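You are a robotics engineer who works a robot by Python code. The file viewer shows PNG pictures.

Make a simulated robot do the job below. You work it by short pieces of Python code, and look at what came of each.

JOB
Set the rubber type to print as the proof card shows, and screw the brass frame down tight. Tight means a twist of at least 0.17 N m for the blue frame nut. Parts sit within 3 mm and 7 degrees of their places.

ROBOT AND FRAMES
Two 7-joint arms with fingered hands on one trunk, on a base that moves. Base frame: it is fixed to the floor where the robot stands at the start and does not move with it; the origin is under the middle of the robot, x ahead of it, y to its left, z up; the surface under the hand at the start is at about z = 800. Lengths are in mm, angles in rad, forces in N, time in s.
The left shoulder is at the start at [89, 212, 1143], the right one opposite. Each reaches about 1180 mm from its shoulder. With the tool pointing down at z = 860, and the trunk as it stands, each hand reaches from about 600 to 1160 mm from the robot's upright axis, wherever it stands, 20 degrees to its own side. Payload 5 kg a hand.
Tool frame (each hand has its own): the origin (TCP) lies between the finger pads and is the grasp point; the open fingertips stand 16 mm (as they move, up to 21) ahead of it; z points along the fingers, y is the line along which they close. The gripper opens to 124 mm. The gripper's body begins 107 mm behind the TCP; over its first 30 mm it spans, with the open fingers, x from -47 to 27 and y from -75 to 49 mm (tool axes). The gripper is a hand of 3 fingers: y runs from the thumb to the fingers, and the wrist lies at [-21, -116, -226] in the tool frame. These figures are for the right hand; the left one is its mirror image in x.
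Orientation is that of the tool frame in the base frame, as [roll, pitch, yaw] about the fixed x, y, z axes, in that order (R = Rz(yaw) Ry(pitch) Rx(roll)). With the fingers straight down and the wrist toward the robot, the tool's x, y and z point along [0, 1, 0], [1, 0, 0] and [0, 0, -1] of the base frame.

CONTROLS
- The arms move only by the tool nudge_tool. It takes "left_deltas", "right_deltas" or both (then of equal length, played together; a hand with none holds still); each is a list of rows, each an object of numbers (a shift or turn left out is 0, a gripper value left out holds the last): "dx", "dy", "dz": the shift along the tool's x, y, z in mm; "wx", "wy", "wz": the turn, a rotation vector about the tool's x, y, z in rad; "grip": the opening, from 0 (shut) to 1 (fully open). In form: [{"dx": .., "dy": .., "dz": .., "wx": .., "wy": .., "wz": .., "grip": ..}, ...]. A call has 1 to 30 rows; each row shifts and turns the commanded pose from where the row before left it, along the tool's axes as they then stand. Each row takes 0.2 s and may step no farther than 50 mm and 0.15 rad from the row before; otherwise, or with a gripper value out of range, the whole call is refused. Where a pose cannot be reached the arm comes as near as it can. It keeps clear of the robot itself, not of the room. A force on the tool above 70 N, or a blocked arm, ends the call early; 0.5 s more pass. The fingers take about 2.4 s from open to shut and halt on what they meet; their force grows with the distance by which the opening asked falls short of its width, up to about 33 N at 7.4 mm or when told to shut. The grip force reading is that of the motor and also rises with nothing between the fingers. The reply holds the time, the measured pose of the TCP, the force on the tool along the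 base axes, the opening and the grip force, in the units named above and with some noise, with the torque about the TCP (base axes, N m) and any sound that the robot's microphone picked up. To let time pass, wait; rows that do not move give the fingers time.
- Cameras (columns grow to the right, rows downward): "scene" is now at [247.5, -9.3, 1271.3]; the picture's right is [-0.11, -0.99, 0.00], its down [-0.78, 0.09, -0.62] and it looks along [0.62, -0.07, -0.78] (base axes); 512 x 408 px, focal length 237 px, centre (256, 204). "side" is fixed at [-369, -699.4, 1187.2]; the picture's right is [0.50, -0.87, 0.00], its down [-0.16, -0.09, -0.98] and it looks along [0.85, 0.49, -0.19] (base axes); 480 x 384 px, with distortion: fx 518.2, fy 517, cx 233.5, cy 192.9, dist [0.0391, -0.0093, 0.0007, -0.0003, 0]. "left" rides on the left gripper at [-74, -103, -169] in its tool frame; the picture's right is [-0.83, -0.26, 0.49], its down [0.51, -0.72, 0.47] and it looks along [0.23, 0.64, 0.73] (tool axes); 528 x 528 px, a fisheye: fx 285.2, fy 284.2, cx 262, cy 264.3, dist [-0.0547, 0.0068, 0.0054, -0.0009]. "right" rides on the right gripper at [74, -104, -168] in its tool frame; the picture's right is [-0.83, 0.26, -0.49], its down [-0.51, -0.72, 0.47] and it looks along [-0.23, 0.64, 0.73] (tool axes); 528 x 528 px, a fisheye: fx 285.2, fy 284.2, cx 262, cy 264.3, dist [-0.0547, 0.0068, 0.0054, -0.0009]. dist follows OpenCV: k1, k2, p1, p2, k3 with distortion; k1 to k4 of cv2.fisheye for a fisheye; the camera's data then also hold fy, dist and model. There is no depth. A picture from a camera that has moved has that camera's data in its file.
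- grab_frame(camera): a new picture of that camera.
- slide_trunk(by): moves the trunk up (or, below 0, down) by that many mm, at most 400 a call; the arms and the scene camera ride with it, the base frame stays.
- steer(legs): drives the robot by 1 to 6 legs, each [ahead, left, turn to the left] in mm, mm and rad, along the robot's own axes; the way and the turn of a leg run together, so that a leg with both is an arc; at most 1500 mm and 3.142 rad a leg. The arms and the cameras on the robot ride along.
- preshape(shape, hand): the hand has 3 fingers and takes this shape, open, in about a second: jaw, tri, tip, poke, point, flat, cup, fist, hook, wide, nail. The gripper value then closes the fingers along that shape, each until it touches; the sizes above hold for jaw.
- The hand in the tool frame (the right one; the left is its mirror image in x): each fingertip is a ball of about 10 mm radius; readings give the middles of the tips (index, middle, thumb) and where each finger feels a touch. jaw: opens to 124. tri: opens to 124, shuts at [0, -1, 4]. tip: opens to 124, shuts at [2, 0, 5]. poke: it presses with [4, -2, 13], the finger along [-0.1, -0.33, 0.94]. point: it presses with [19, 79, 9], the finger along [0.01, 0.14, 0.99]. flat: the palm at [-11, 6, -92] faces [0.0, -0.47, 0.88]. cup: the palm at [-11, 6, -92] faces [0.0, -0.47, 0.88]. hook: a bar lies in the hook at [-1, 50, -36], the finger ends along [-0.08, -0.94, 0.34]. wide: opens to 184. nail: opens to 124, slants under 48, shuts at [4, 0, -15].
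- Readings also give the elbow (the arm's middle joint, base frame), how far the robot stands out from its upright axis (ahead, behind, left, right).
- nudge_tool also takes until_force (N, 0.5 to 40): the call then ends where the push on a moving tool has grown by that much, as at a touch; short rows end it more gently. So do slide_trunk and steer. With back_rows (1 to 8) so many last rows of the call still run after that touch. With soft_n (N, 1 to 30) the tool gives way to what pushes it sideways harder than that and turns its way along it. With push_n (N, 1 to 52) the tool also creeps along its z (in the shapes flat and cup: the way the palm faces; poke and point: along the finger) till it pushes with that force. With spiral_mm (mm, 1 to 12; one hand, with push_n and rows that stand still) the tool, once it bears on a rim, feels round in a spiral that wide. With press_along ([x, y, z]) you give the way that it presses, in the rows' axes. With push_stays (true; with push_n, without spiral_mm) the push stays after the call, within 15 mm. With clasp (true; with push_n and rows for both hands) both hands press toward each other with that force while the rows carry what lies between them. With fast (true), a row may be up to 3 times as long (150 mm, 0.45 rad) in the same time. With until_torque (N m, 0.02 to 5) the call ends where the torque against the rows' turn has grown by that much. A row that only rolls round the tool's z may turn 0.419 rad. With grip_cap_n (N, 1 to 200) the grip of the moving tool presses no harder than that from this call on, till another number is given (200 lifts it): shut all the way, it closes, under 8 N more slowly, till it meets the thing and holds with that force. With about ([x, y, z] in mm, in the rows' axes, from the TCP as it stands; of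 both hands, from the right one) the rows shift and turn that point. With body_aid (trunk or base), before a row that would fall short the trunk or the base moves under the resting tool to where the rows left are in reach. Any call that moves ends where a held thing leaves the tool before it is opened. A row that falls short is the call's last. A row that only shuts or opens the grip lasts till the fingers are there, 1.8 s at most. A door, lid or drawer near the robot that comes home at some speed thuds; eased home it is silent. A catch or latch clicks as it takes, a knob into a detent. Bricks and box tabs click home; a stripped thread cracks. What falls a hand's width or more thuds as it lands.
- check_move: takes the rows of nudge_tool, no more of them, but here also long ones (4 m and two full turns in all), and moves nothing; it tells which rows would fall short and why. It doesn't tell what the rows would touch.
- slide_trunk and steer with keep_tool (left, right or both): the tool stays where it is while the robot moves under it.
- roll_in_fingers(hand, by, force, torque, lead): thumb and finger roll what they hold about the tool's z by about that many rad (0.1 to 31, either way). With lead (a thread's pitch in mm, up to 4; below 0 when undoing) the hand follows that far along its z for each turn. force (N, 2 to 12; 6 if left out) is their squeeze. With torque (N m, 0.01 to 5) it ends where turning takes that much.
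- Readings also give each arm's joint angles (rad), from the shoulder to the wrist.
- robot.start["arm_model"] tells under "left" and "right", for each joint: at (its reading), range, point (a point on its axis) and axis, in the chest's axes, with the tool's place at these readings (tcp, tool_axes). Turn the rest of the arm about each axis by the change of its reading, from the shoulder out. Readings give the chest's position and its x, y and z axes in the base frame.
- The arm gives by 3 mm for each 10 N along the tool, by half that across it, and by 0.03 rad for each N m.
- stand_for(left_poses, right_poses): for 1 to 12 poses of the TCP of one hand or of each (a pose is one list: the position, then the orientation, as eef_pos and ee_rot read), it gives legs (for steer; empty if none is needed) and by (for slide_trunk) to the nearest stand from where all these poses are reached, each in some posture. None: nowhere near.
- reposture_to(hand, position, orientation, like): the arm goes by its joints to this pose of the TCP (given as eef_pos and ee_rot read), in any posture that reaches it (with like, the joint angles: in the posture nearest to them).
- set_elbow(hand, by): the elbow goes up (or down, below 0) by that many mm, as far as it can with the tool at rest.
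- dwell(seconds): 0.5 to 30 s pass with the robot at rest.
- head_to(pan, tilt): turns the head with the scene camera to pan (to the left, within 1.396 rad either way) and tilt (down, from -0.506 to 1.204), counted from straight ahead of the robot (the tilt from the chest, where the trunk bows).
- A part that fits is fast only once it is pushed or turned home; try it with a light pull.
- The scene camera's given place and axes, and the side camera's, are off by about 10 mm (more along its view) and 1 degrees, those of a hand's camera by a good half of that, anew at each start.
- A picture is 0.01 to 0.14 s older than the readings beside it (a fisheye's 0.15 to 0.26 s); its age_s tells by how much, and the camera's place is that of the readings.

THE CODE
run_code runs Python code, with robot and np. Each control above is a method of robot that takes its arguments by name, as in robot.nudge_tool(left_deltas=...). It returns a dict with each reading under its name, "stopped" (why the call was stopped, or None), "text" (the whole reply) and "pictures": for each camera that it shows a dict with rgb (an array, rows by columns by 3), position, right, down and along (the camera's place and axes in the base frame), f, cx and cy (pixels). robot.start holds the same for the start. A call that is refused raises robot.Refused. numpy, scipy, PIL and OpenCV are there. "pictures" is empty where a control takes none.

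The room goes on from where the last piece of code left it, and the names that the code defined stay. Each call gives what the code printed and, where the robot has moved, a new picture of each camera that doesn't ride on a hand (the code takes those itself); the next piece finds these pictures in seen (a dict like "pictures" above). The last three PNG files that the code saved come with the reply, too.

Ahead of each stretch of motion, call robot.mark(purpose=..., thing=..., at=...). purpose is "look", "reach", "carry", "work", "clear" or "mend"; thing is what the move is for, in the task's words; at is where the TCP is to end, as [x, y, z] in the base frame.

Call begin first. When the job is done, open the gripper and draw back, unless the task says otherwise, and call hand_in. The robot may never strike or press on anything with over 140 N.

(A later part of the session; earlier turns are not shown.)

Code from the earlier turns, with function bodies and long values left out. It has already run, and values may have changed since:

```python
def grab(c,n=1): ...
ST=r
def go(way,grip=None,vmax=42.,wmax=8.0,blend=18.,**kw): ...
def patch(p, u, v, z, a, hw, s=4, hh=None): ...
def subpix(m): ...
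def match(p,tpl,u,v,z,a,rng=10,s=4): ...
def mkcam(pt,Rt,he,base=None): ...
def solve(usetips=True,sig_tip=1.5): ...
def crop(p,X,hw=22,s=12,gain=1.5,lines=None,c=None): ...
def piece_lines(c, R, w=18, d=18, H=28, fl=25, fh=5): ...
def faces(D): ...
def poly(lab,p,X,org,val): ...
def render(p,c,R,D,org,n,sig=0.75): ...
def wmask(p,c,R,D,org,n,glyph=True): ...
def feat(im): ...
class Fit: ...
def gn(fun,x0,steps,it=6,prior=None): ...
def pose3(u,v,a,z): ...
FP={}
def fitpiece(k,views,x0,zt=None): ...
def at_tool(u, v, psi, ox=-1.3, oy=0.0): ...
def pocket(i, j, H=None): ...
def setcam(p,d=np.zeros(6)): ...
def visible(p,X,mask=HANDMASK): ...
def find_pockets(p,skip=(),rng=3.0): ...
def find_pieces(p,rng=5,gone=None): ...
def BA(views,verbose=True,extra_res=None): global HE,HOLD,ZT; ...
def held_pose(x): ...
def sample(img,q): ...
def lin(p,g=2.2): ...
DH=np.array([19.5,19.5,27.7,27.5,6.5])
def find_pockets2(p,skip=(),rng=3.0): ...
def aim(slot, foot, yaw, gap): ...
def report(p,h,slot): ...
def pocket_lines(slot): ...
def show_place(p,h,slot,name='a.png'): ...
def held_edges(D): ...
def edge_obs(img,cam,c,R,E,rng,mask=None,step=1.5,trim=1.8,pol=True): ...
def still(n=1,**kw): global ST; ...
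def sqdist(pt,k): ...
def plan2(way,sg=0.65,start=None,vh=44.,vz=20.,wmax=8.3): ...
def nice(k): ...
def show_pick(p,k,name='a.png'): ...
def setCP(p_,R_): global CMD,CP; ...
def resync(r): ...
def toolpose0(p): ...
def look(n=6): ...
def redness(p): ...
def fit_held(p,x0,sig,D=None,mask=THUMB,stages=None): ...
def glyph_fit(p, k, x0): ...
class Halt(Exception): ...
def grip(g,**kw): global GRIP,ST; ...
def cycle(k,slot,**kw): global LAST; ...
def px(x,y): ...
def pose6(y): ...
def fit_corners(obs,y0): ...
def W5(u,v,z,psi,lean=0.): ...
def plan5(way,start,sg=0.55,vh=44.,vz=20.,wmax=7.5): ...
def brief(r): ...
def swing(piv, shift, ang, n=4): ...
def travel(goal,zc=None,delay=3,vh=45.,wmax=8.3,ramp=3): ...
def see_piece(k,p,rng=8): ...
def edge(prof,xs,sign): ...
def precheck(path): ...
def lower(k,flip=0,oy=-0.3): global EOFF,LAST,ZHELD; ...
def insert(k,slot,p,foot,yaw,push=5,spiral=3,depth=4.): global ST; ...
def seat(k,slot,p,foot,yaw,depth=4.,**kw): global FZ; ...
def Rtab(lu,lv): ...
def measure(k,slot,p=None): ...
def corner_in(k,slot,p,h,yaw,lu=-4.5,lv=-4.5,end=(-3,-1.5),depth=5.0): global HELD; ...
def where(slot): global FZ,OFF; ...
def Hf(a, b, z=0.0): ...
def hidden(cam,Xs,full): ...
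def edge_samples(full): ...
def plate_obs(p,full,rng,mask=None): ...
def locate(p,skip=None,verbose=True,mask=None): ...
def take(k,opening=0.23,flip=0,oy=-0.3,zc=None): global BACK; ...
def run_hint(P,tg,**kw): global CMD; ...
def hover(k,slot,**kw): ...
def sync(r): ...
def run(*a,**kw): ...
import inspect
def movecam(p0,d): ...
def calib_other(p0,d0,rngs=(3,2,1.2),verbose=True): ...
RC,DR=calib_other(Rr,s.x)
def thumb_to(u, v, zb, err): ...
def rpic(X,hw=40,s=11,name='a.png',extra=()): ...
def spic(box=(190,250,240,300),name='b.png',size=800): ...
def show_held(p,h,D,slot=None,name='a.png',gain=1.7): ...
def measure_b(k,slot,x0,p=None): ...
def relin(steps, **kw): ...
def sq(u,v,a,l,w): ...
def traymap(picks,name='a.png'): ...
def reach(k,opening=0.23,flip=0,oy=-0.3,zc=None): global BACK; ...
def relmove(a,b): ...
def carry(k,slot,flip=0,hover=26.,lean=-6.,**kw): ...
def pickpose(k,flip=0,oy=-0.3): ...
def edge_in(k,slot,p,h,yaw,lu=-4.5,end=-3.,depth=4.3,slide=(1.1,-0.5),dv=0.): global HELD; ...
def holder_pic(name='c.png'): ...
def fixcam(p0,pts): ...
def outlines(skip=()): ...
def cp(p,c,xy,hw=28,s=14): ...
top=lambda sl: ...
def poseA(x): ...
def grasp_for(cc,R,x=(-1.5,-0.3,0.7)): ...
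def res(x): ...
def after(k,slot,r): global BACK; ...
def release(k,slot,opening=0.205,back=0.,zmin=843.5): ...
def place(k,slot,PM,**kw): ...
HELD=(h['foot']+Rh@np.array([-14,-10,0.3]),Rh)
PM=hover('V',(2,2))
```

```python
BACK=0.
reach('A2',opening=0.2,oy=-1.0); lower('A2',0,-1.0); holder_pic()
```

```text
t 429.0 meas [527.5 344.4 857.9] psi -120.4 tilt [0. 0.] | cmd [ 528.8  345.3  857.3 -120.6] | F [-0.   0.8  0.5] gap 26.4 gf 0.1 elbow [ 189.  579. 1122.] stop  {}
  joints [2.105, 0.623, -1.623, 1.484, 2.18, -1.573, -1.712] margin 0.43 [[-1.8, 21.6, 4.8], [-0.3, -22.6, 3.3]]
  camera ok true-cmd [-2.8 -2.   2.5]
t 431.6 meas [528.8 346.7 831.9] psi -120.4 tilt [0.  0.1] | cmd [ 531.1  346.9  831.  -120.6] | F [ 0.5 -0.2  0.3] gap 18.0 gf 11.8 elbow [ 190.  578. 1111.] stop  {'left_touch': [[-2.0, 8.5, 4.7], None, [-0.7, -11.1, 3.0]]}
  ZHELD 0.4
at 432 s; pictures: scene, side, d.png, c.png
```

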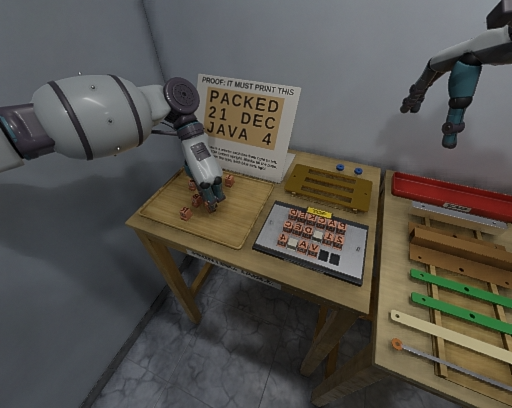

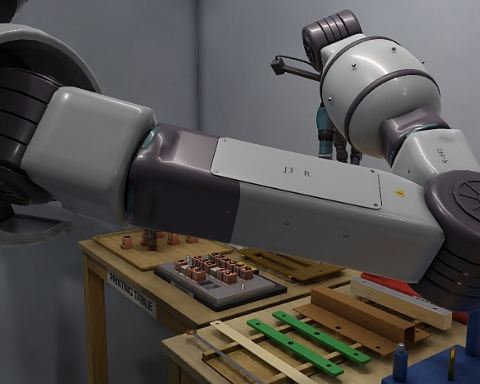

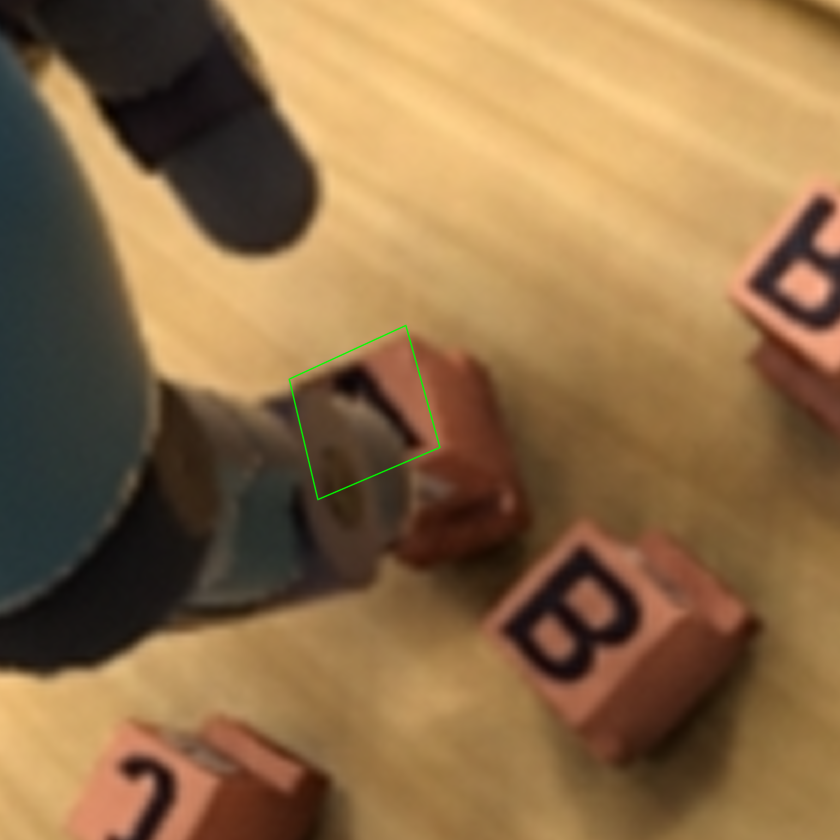

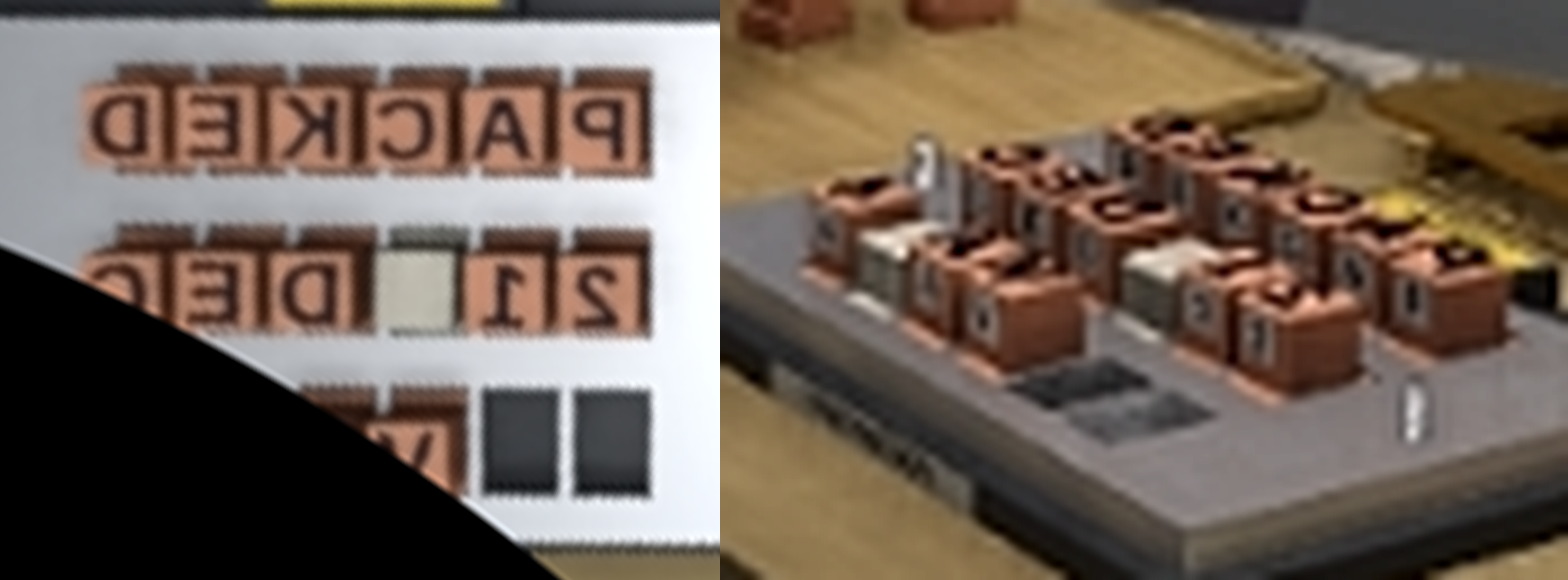

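```python
src=inspect.getsource(edge_in).replace('0.85*e[1]+0.3','0.3*e[1]+0.65').replace('slide=(1.1,-0.5)','slide=(1.2,-0.3)'); exec(src)
PM=hover('A2',(2,1))
place('A2',(2,1),PM)
```

```text
t 436.5 meas [479.7  30.4 875.6] psi 4.0 tilt [ 5.8 -0.2] | cmd [480.2  30.5 875.4   4. ] | F [-0.2 -0.3  0. ] gap 17.0 gf 12.4 elbow [ 300.  475. 1182.] stop  [[-2.3, 10.1, 4.9], None, [-1.1, -9.8, 3.2]]
located by 93 edge points 0 pieces: true-cmd [-2.22  0.61  0.64  0.07] meas-cmd [-0.5 -0.2  0.2] q 0.18
held [-2.   -0.3   0.7   0.42 -1.82  4.76] foot [-2.87 -0.54 28.38] med 0.16 | foot-pocket [-3.28 -1.82 27.78] yaw -0.4 lean [-5.6  2.1]
  glyph [-2.1  0.9  3. ] 0.89
t 438.8 meas [485.6  31.2 850.8] psi 4.4 tilt [4.9 1.9] | cmd [486.2  31.2 850.3   4.1] | F [-0.4 -0.4  3.3] gap 17.4 gf 11.6 elbow [ 307.  467. 1171.] stop stopped in row 9 (left hand): the force on the tool changed by as much as w {'left_touch': [[-2.8, 10.7, 4.9], None, [-2.0, -10.2, 3.6]]}
  corner off [2.  1.1 0.7] foot middle z 1.9 lean [-4.7 -0.3] true-cmd [-2.6  1.8 -0.3] n 6 0
Traceback (most recent call last):
  File "code141", line 3, in <module>
    place('A2',(2,1),PM)
    ~~~~~^^^^^^^^^^^^^^^
  File "code134", line 22, in place
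    if FZ>(-2.6 if ST['stopped'] else -1.8): raise Halt('not in')
                                             ^^^^^^^^^^^^^^^^^^^^
Halt: not in
at 439 s; pictures: scene, side, a.png, b.png
```

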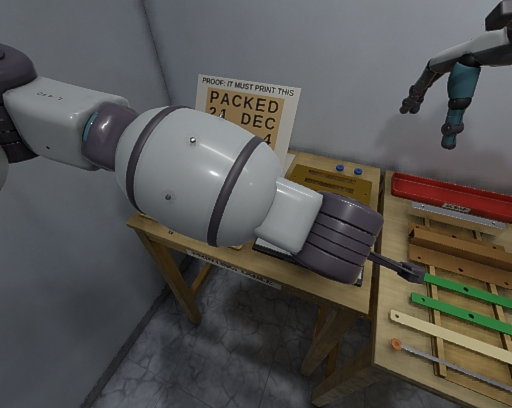

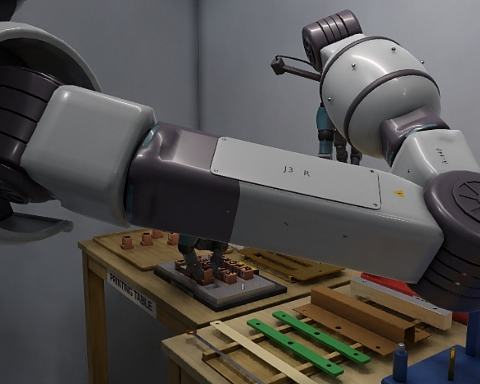

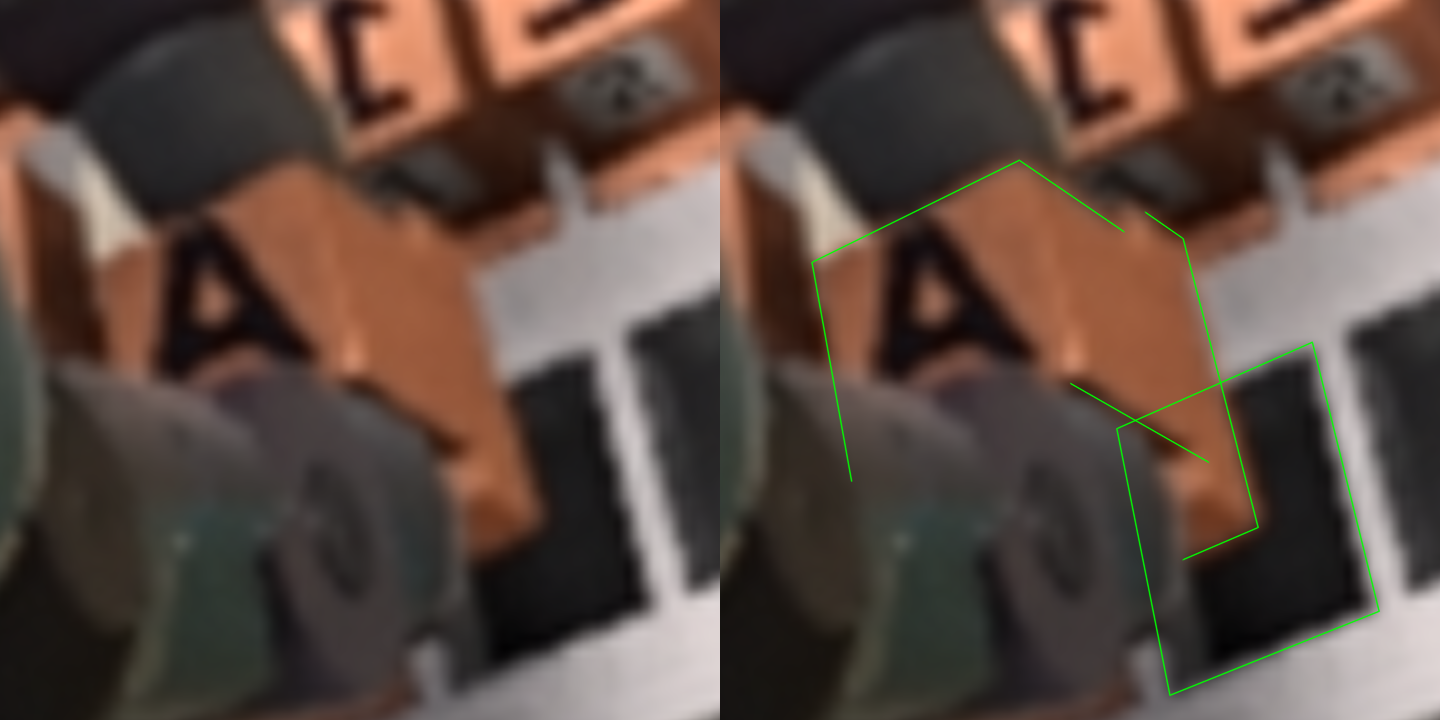

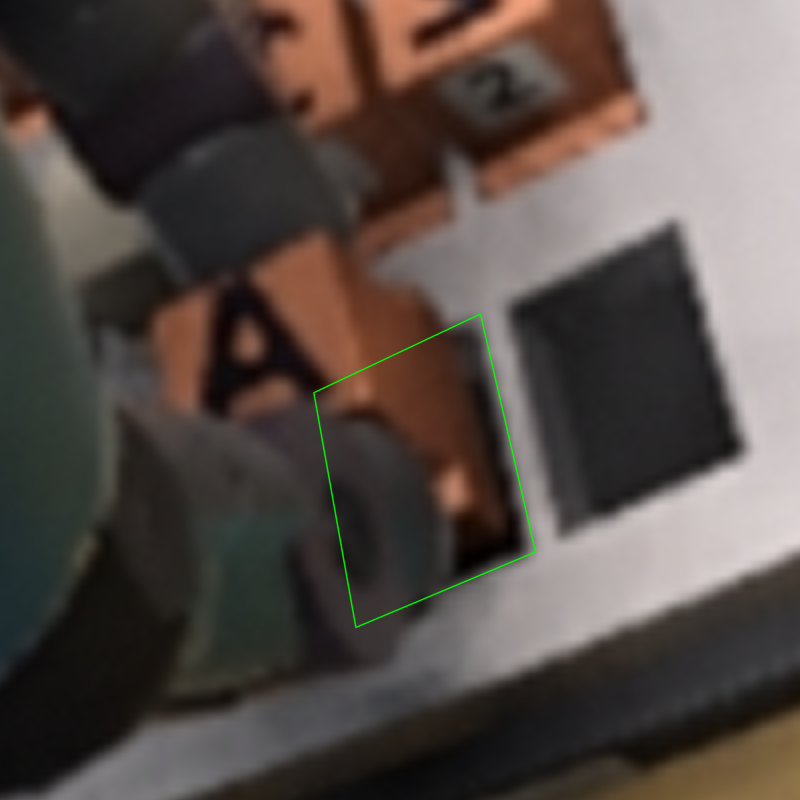

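```python
def remeasure(k,slot,h0):
    global HELD
    p=locate(look(8))
    h=fit_held(p,h0,np.array([0.7,0.5,0.4,1.5,2.5,1.5]),stages=[('red',1.5,True),('lin',0.8,False)]); g,sc=glyph_fit(p,k,h['x']); report(p,h,slot); print(g.round(1),sc); show_held(p,h,DH,slot)
    Rh=held_pose([0,0,0,h['x'][3],h['x'][4],0.7*h['x'][5]+0.3*g[2]])[1]; HELD=(h['foot']+Rh@np.array([-14,-10,0.3]),Rh); where(slot); return h
h=remeasure('A2',(2,1),PM[1]['x'])
```

```text
located by 75 edge points 0 pieces: true-cmd [-2.57  1.83 -0.37  0.28] meas-cmd [-0.6 -0.   0.5] q 0.22
held [-2.43 -0.04  0.72 -0.15  0.92  3.57] foot [-1.98  0.04 28.41] med 0.17 | foot-pocket [2.48 2.05 1.58] yaw 1.0 lean [-5.1 -2.7]
[-2.3  1.7  2.1] 0.85896922510395
  corner off [2.8 1.7 0.2] foot middle z 1.9 lean [-5.1 -2.7] true-cmd [-2.6  1.8 -0.3] n 6 0
at 439 s; pictures: a.png, b.png
```

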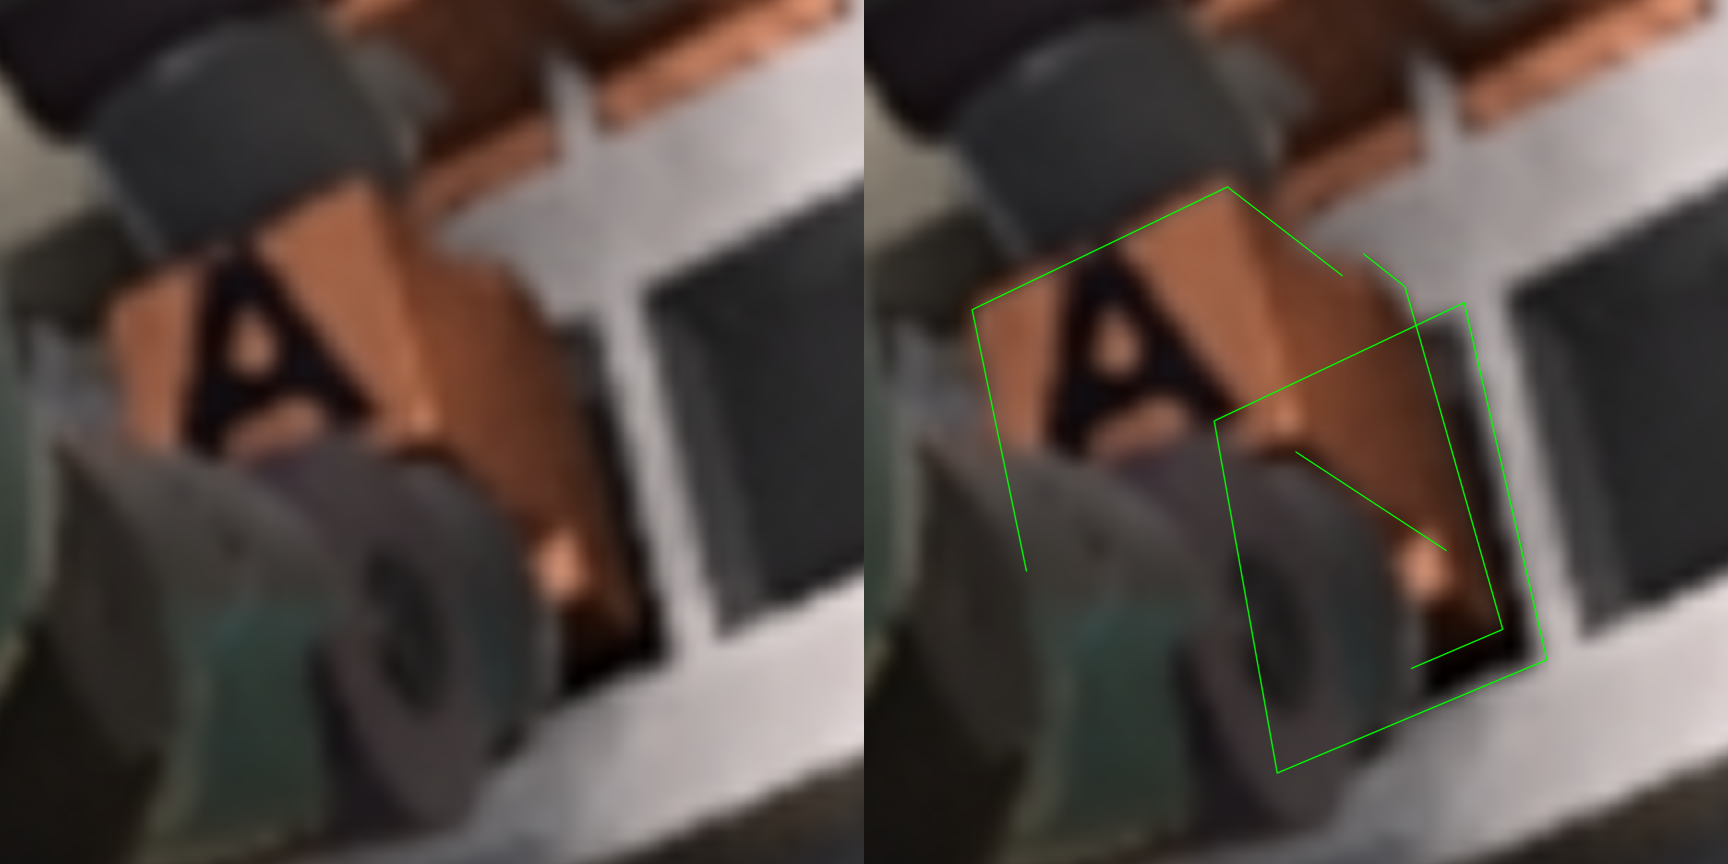

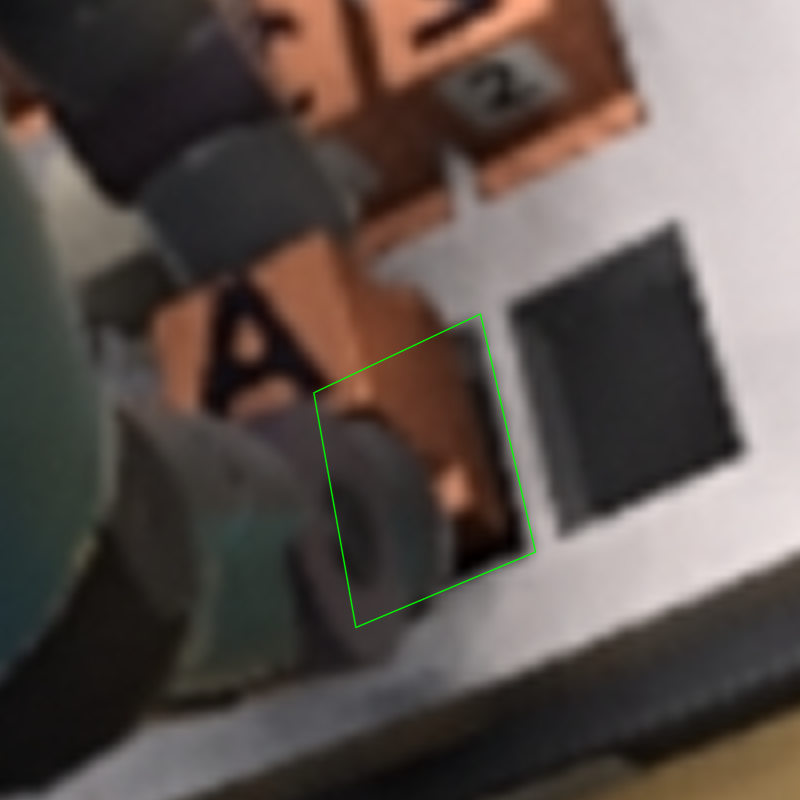

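```python
r=relin([(-0.7,-0.6,1.4,0),(-1.5,-1.2,1.3,0),(-1.6,-1.2,0.0,0),(-1.8,-1.2,-1.2,0),(-2.3,-1.2,-2.1,0),(-2.6,-1.2,-3.0,0.6),(-2.5,-1.2,-3.9,1.3),(-2.3,-1.2,-4.8,2.0)],f=5)
where((2,1))
if FZ>(-2.6 if ST['stopped'] else -1.8): raise Halt('not in')
release('A2',(2,1),opening=0.215)
```

```text
t 440.5 meas [484.7  32.2 848.8] psi 4.4 tilt [4.9 1.9] | cmd [483.9  30.  848.8   4.1] | F [-0.5  0.3 -0.1] gap 17.7 gf 12.2 elbow [ 309.  465. 1166.] stop stopped in row 6 (left hand): the force on the tool changed by as much as w {'left_touch': [[-3.0, 10.2, 5.0], None, [-1.7, -10.1, 2.3]]}
  corner off [ 1.9  0.6 -0.6] foot middle z 1.1 lean [-5.2 -2.7] true-cmd [-1.3  1.9  0.3] n 6 0
Traceback (most recent call last):
  File "code143", line 3, in <module>
    if FZ>(-2.6 if ST['stopped'] else -1.8): raise Halt('not in')
                                             ^^^^^^^^^^^^^^^^^^^^
Halt: not in
at 440 s; pictures: scene, side, b.png
```

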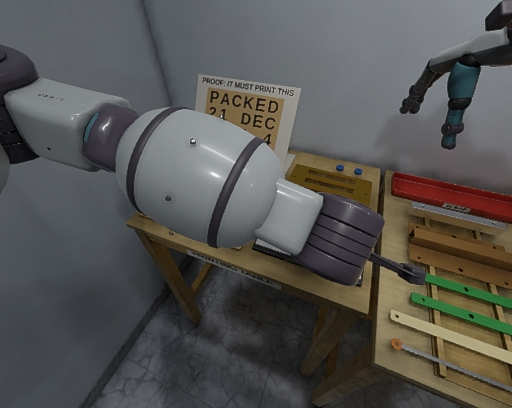

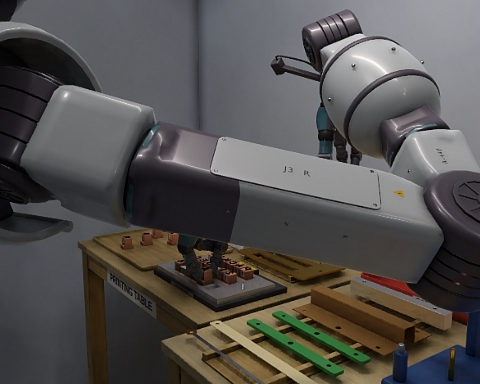

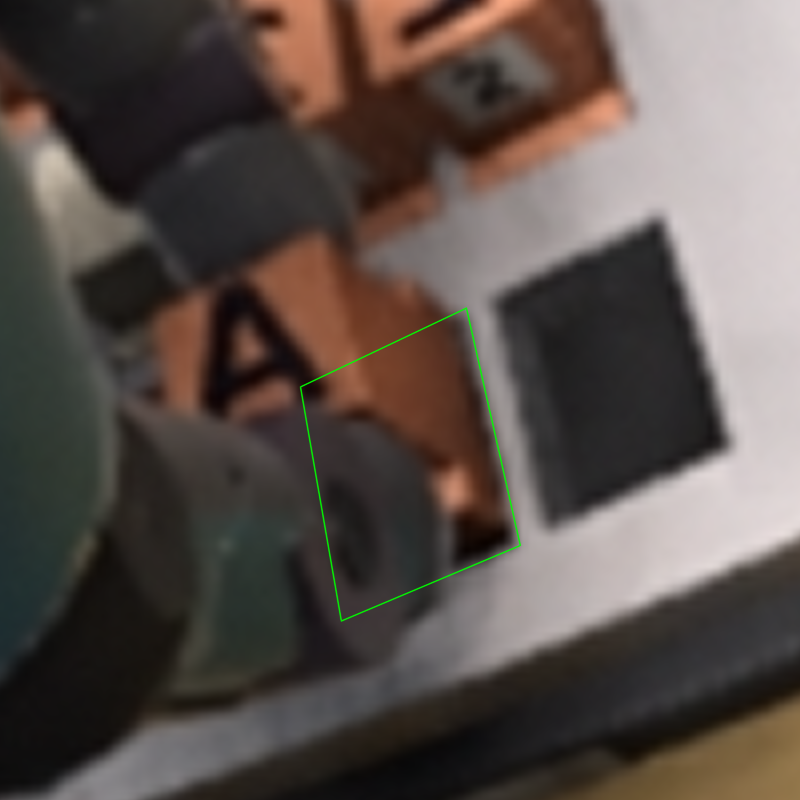

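```python
h=remeasure('A2',(2,1),h['x'])
```

```text
located by 75 edge points 0 pieces: true-cmd [-1.25  1.92  0.34  0.02] meas-cmd [0.7 2.2 0. ] q 0.22
held [-2.67  0.19  0.69 -0.58  2.17  4.6 ] foot [-1.63  0.51 28.37] med 0.27 | foot-pocket [1.97 1.37 0.9 ] yaw -0.0 lean [-5.5 -4. ]
[-2.1  1.6  2.5] 0.890516539894282
  corner off [ 2.2  1.2 -0.8] foot middle z 1.2 lean [-5.5 -4. ] true-cmd [-1.3  1.9  0.3] n 6 0
at 440 s; pictures: a.png, b.png
```

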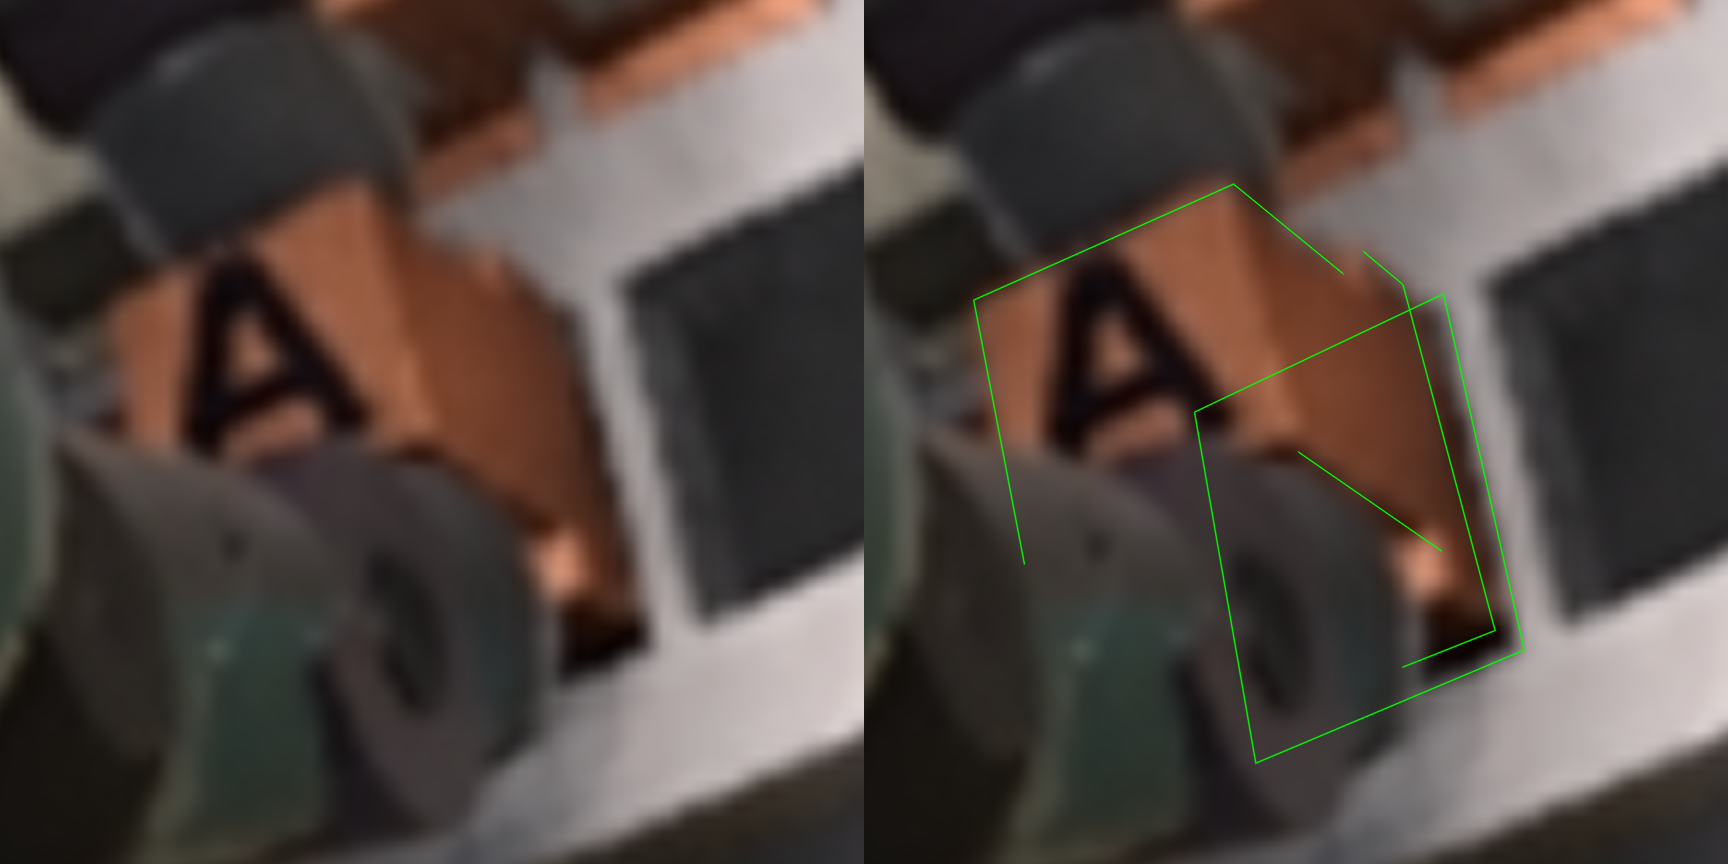

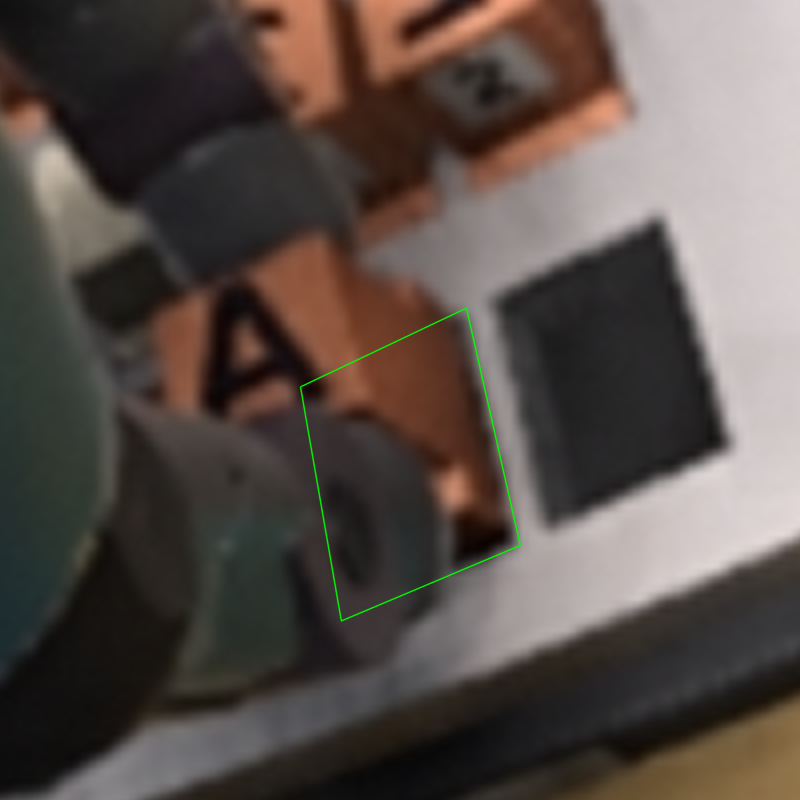

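```python
r=relin([(-0.9,-0.5,0.3,0),(-1.8,-0.9,0.2,0),(-2.2,-1.0,-0.6,0),(-2.2,-1.0,-1.6,0.3),(-2.1,-0.9,-2.5,0.9),(-1.9,-0.8,-3.4,1.6),(-1.8,-0.8,-4.2,2.3)],f=6)
where((2,1))
if FZ>(-2.6 if ST['stopped'] else -1.8): raise Halt('not in')
release('A2',(2,1),opening=0.215)
```

```text
t 442.1 meas [483.2  28.9 846.5] psi 4.3 tilt [3.  1.8] | cmd [483.3  29.2 844.1   4.3] | F [ 2.5 -0.8 -0.3] gap 17.7 gf 11.7 elbow [ 308.  464. 1165.] stop  {'left_touch': [[-3.2, 9.4, 4.7], None, [-1.9, -9.4, 3.2]]}
  corner off [-0.1 -0.  -2.5] foot middle z -1.0 lean [-3.4 -4. ] true-cmd [-1.8  1.5  2.9] n 6 0
Traceback (most recent call last):
  File "code145", line 3, in <module>
    if FZ>(-2.6 if ST['stopped'] else -1.8): raise Halt('not in')
                                             ^^^^^^^^^^^^^^^^^^^^
Halt: not in
at 442 s; pictures: scene, side, b.png
```

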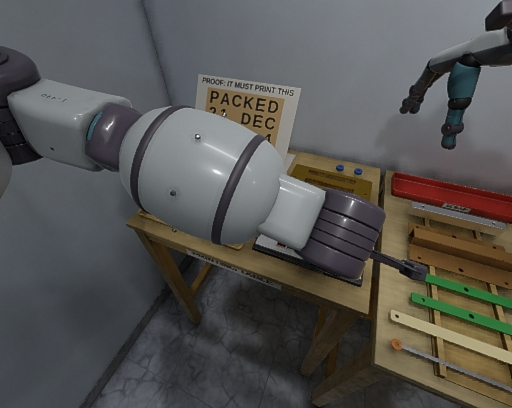

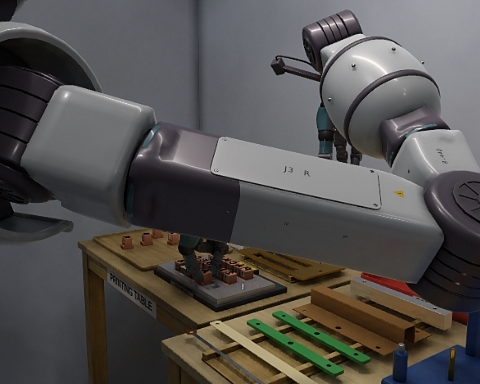

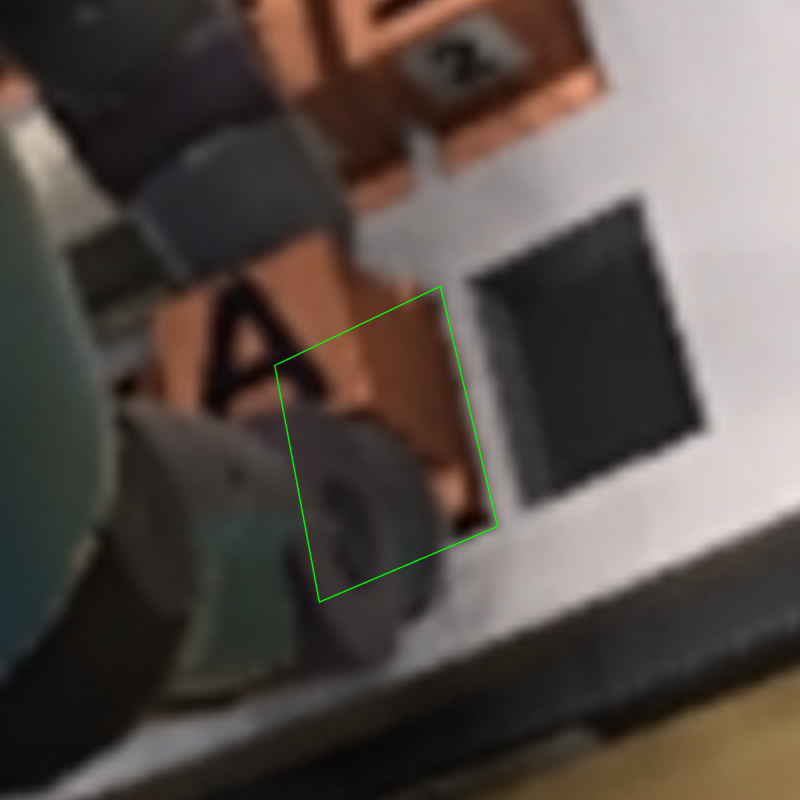

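```python
r=relin([(0.4,0.3,-0.8,0),(0.7,0.6,-1.7,0.3),(0.7,0.7,-2.4,0.5)],f=6)
where((2,1))
if FZ>-2.2: raise Halt('not in')
release('A2',(2,1),opening=0.215)
```

```text
t 443.0 meas [484.2  31.4 842.8] psi 4.2 tilt [2.1 2.1] | cmd [484.3  29.9 841.6   4.3] | F [ 0.9 -0.9  0.8] gap 17.7 gf 12.0 elbow [ 311.  464. 1165.] stop  {'left_touch': [[-2.2, 10.5, 5.2], None, [-2.5, -9.4, 2.5]]}
  corner off [-0.1  0.9 -6.1] foot middle z -4.7 lean [-2.8 -4.2] true-cmd [-2.4  1.6  1.7] n 6 0
  grip gap 24.9 gf 0.1 touch None tips [[-3.0, 22.1, 6.5], [0.6, -22.2, 3.1]] F [-1.0, 0.3, 0.6]
  released gap 24.9 up 0.2 [-1.0, 0.3, 0.6]
  tips from the seated top [[20.3, 0.6, -3.2], [-24.2, 0.8, -1.6]] clearance index 2.7 thumb 5.4 behind 0.6 None
at 444 s; pictures: scene, side, b.png
```

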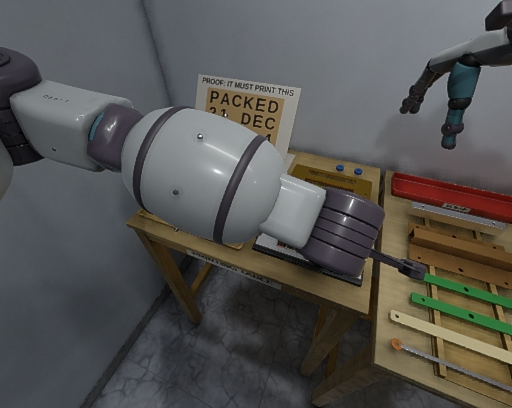

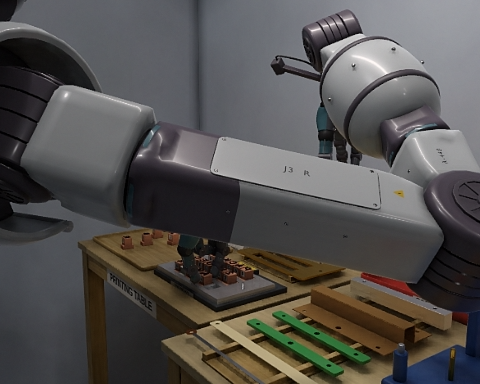

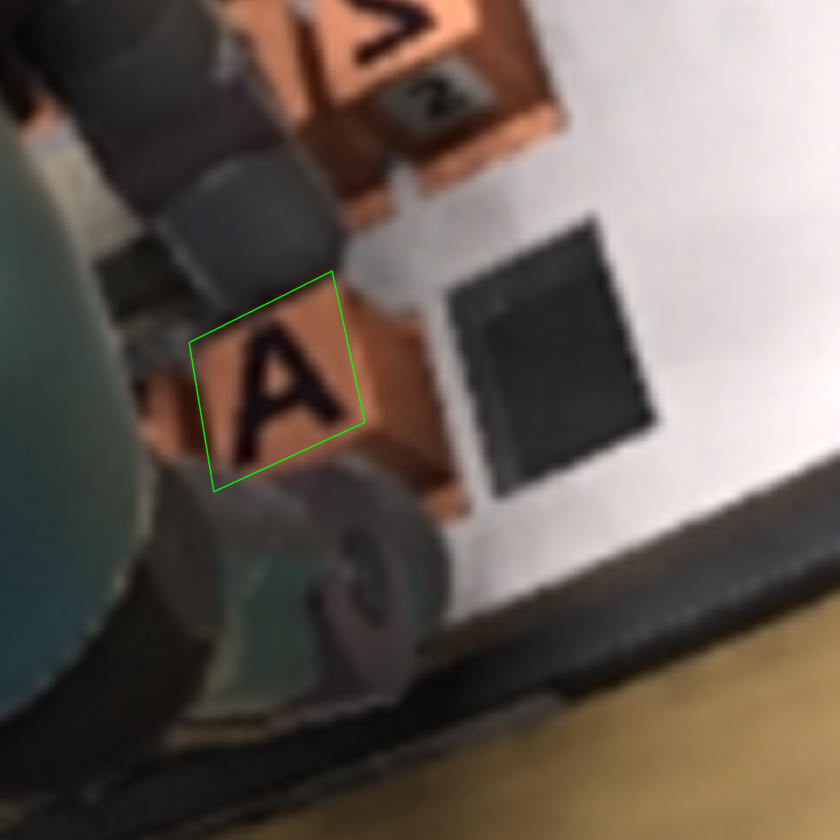

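```python
BACK=0.
reach('J',opening=0.215,oy=0.); lower('J',0,0.); holder_pic()
```

```text
t 447.8 meas [592.5 359.2 857.6] psi 15.0 tilt [-0.2 -0.3] | cmd [591.9 358.  857.3  15.3] | F [ 0.5 -0.1 -0.2] gap 24.6 gf 0.2 elbow [ 128.  609. 1172.] stop  {}
  joints [2.269, 0.757, -1.836, 1.943, 0.974, -1.065, 1.211] margin 0.57 [[-1.9, 22.9, 6.0], [0.4, -25.4, 3.7]]
  camera ok true-cmd [-0.9  0.8 -0.1]
t 450.5 meas [595.  356.4 832.5] psi 15.5 tilt [ 0.3 -0. ] | cmd [592.6 357.4 832.5  15.3] | F [ 0.7 -0.5  0.1] gap 15.1 gf 12.1 elbow [ 134.  610. 1157.] stop  {'left_touch': [[-1.9, 10.5, 4.6], None, [-1.8, -10.0, 3.3]]}
  ZHELD 0.6
at 450 s; pictures: scene, side, d.png, c.png
```

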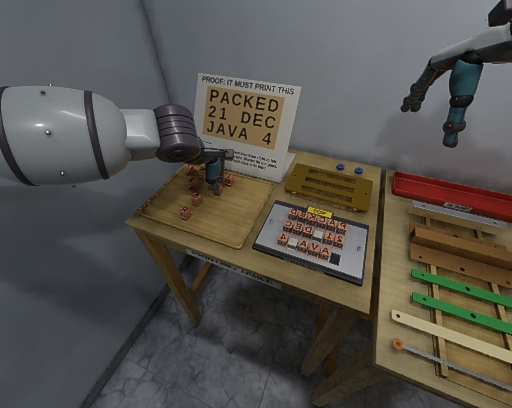

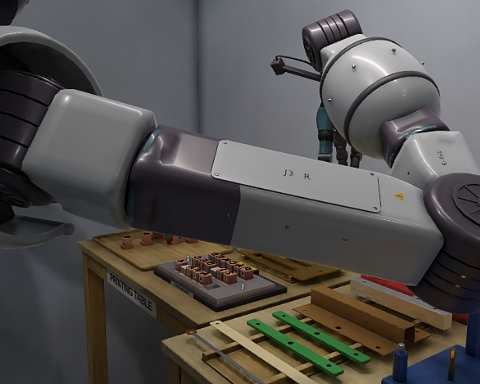

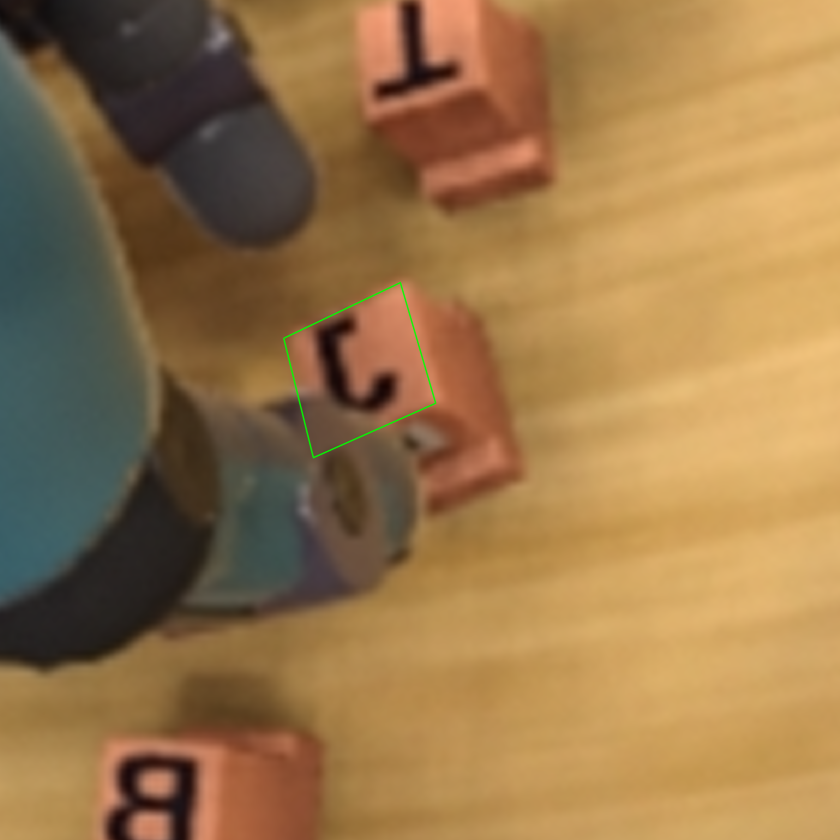

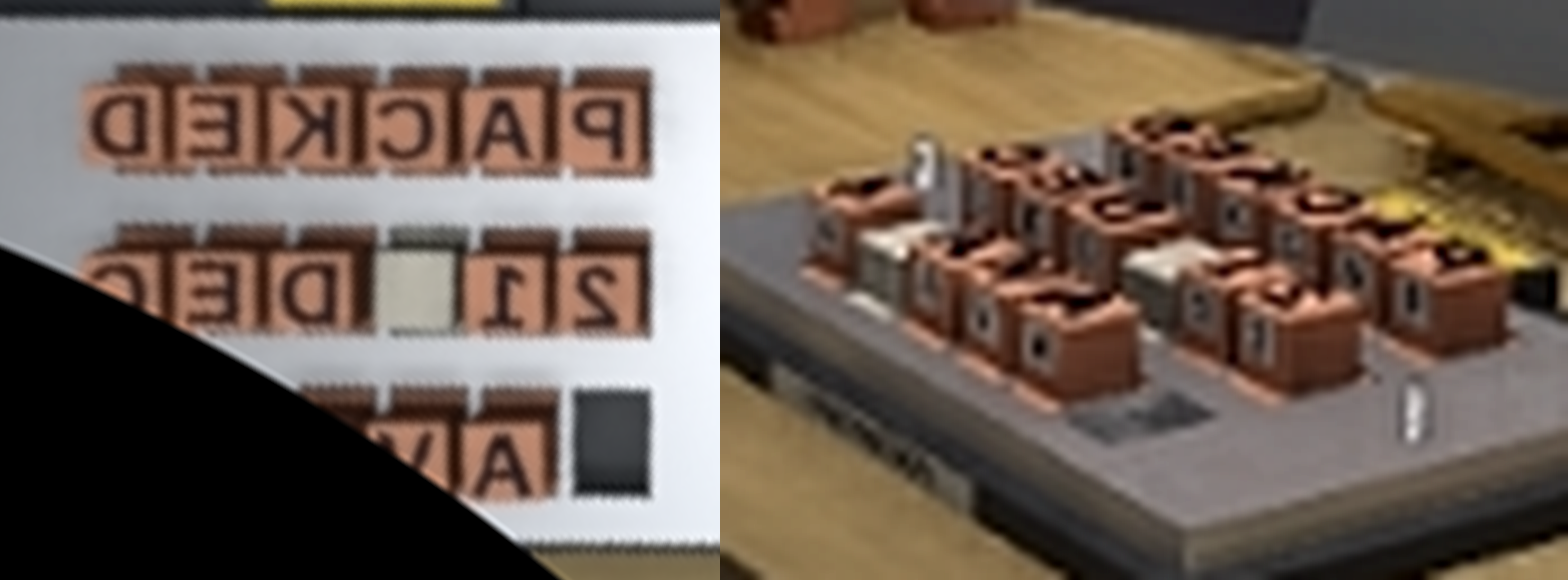

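```python
R0_=grab('right',14); S0_=grab('scene',14); D0_=grab('side',14)
RC,DR=calib_other(R0_,DR)
PM=hover('J',(2,0))
place('J',(2,0),PM)
```

```text
51 [ 5.738  -1.3006 -1.5335 -0.0029 -0.0094  0.0064] 0.17
51 [ 5.541  -1.37   -1.6012 -0.0028 -0.01    0.0063] 0.17
51 [ 5.5196 -1.4424 -1.5744 -0.0026 -0.01    0.0063] 0.16
t 454.2 meas [484.5   6.  873.6] psi 4.0 tilt [5.9 0. ] | cmd [482.9   7.4 874.3   4.1] | F [-0.4 -0.3 -0.5] gap 15.2 gf 12.0 elbow [ 315.  455. 1180.] stop  [[-2.3, 9.8, 5.5], None, [-0.6, -9.8, 4.4]]
located by 82 edge points 0 pieces: true-cmd [-1.07  0.04 -1.06  0.01] meas-cmd [ 1.6 -1.4 -0.7] q 0.26
held [-1.28  0.11  0.77  1.03 -1.35  6.02] foot [-1.91 -0.42 28.45] med 0.22 | foot-pocket [ 0.84 -0.44 24.9 ] yaw -1.7 lean [-5.   1.4]
  glyph [-0.5  0.7  6.9] 0.95
t 457.1 meas [483.    6.7 849.1] psi 6.1 tilt [4.7 1.4] | cmd [482.2   6.7 848.8   6.2] | F [ 0.6 -0.7  0.7] gap 15.1 gf 12.4 elbow [ 324.  442. 1164.] stop stopped in row 12 (left hand): the force on the tool changed by as much as  {'left_touch': [[-2.1, 8.7, 5.3], None, [-1.3, -10.9, 2.8]]}
  corner off [ 0.1  1.5 -1.3] foot middle z -0.3 lean [-4.1 -0.1] true-cmd [-0.6  2.1 -1. ] n 5 0
Traceback (most recent call last):
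  File "code148", line 4, in <module>
    place('J',(2,0),PM)
    ~~~~~^^^^^^^^^^^^^^
  File "code134", line 22, in place
    if FZ>(-2.6 if ST['stopped'] else -1.8): raise Halt('not in')
                                             ^^^^^^^^^^^^^^^^^^^^
Halt: not in
at 457 s; pictures: scene, side, a.png, b.png
```

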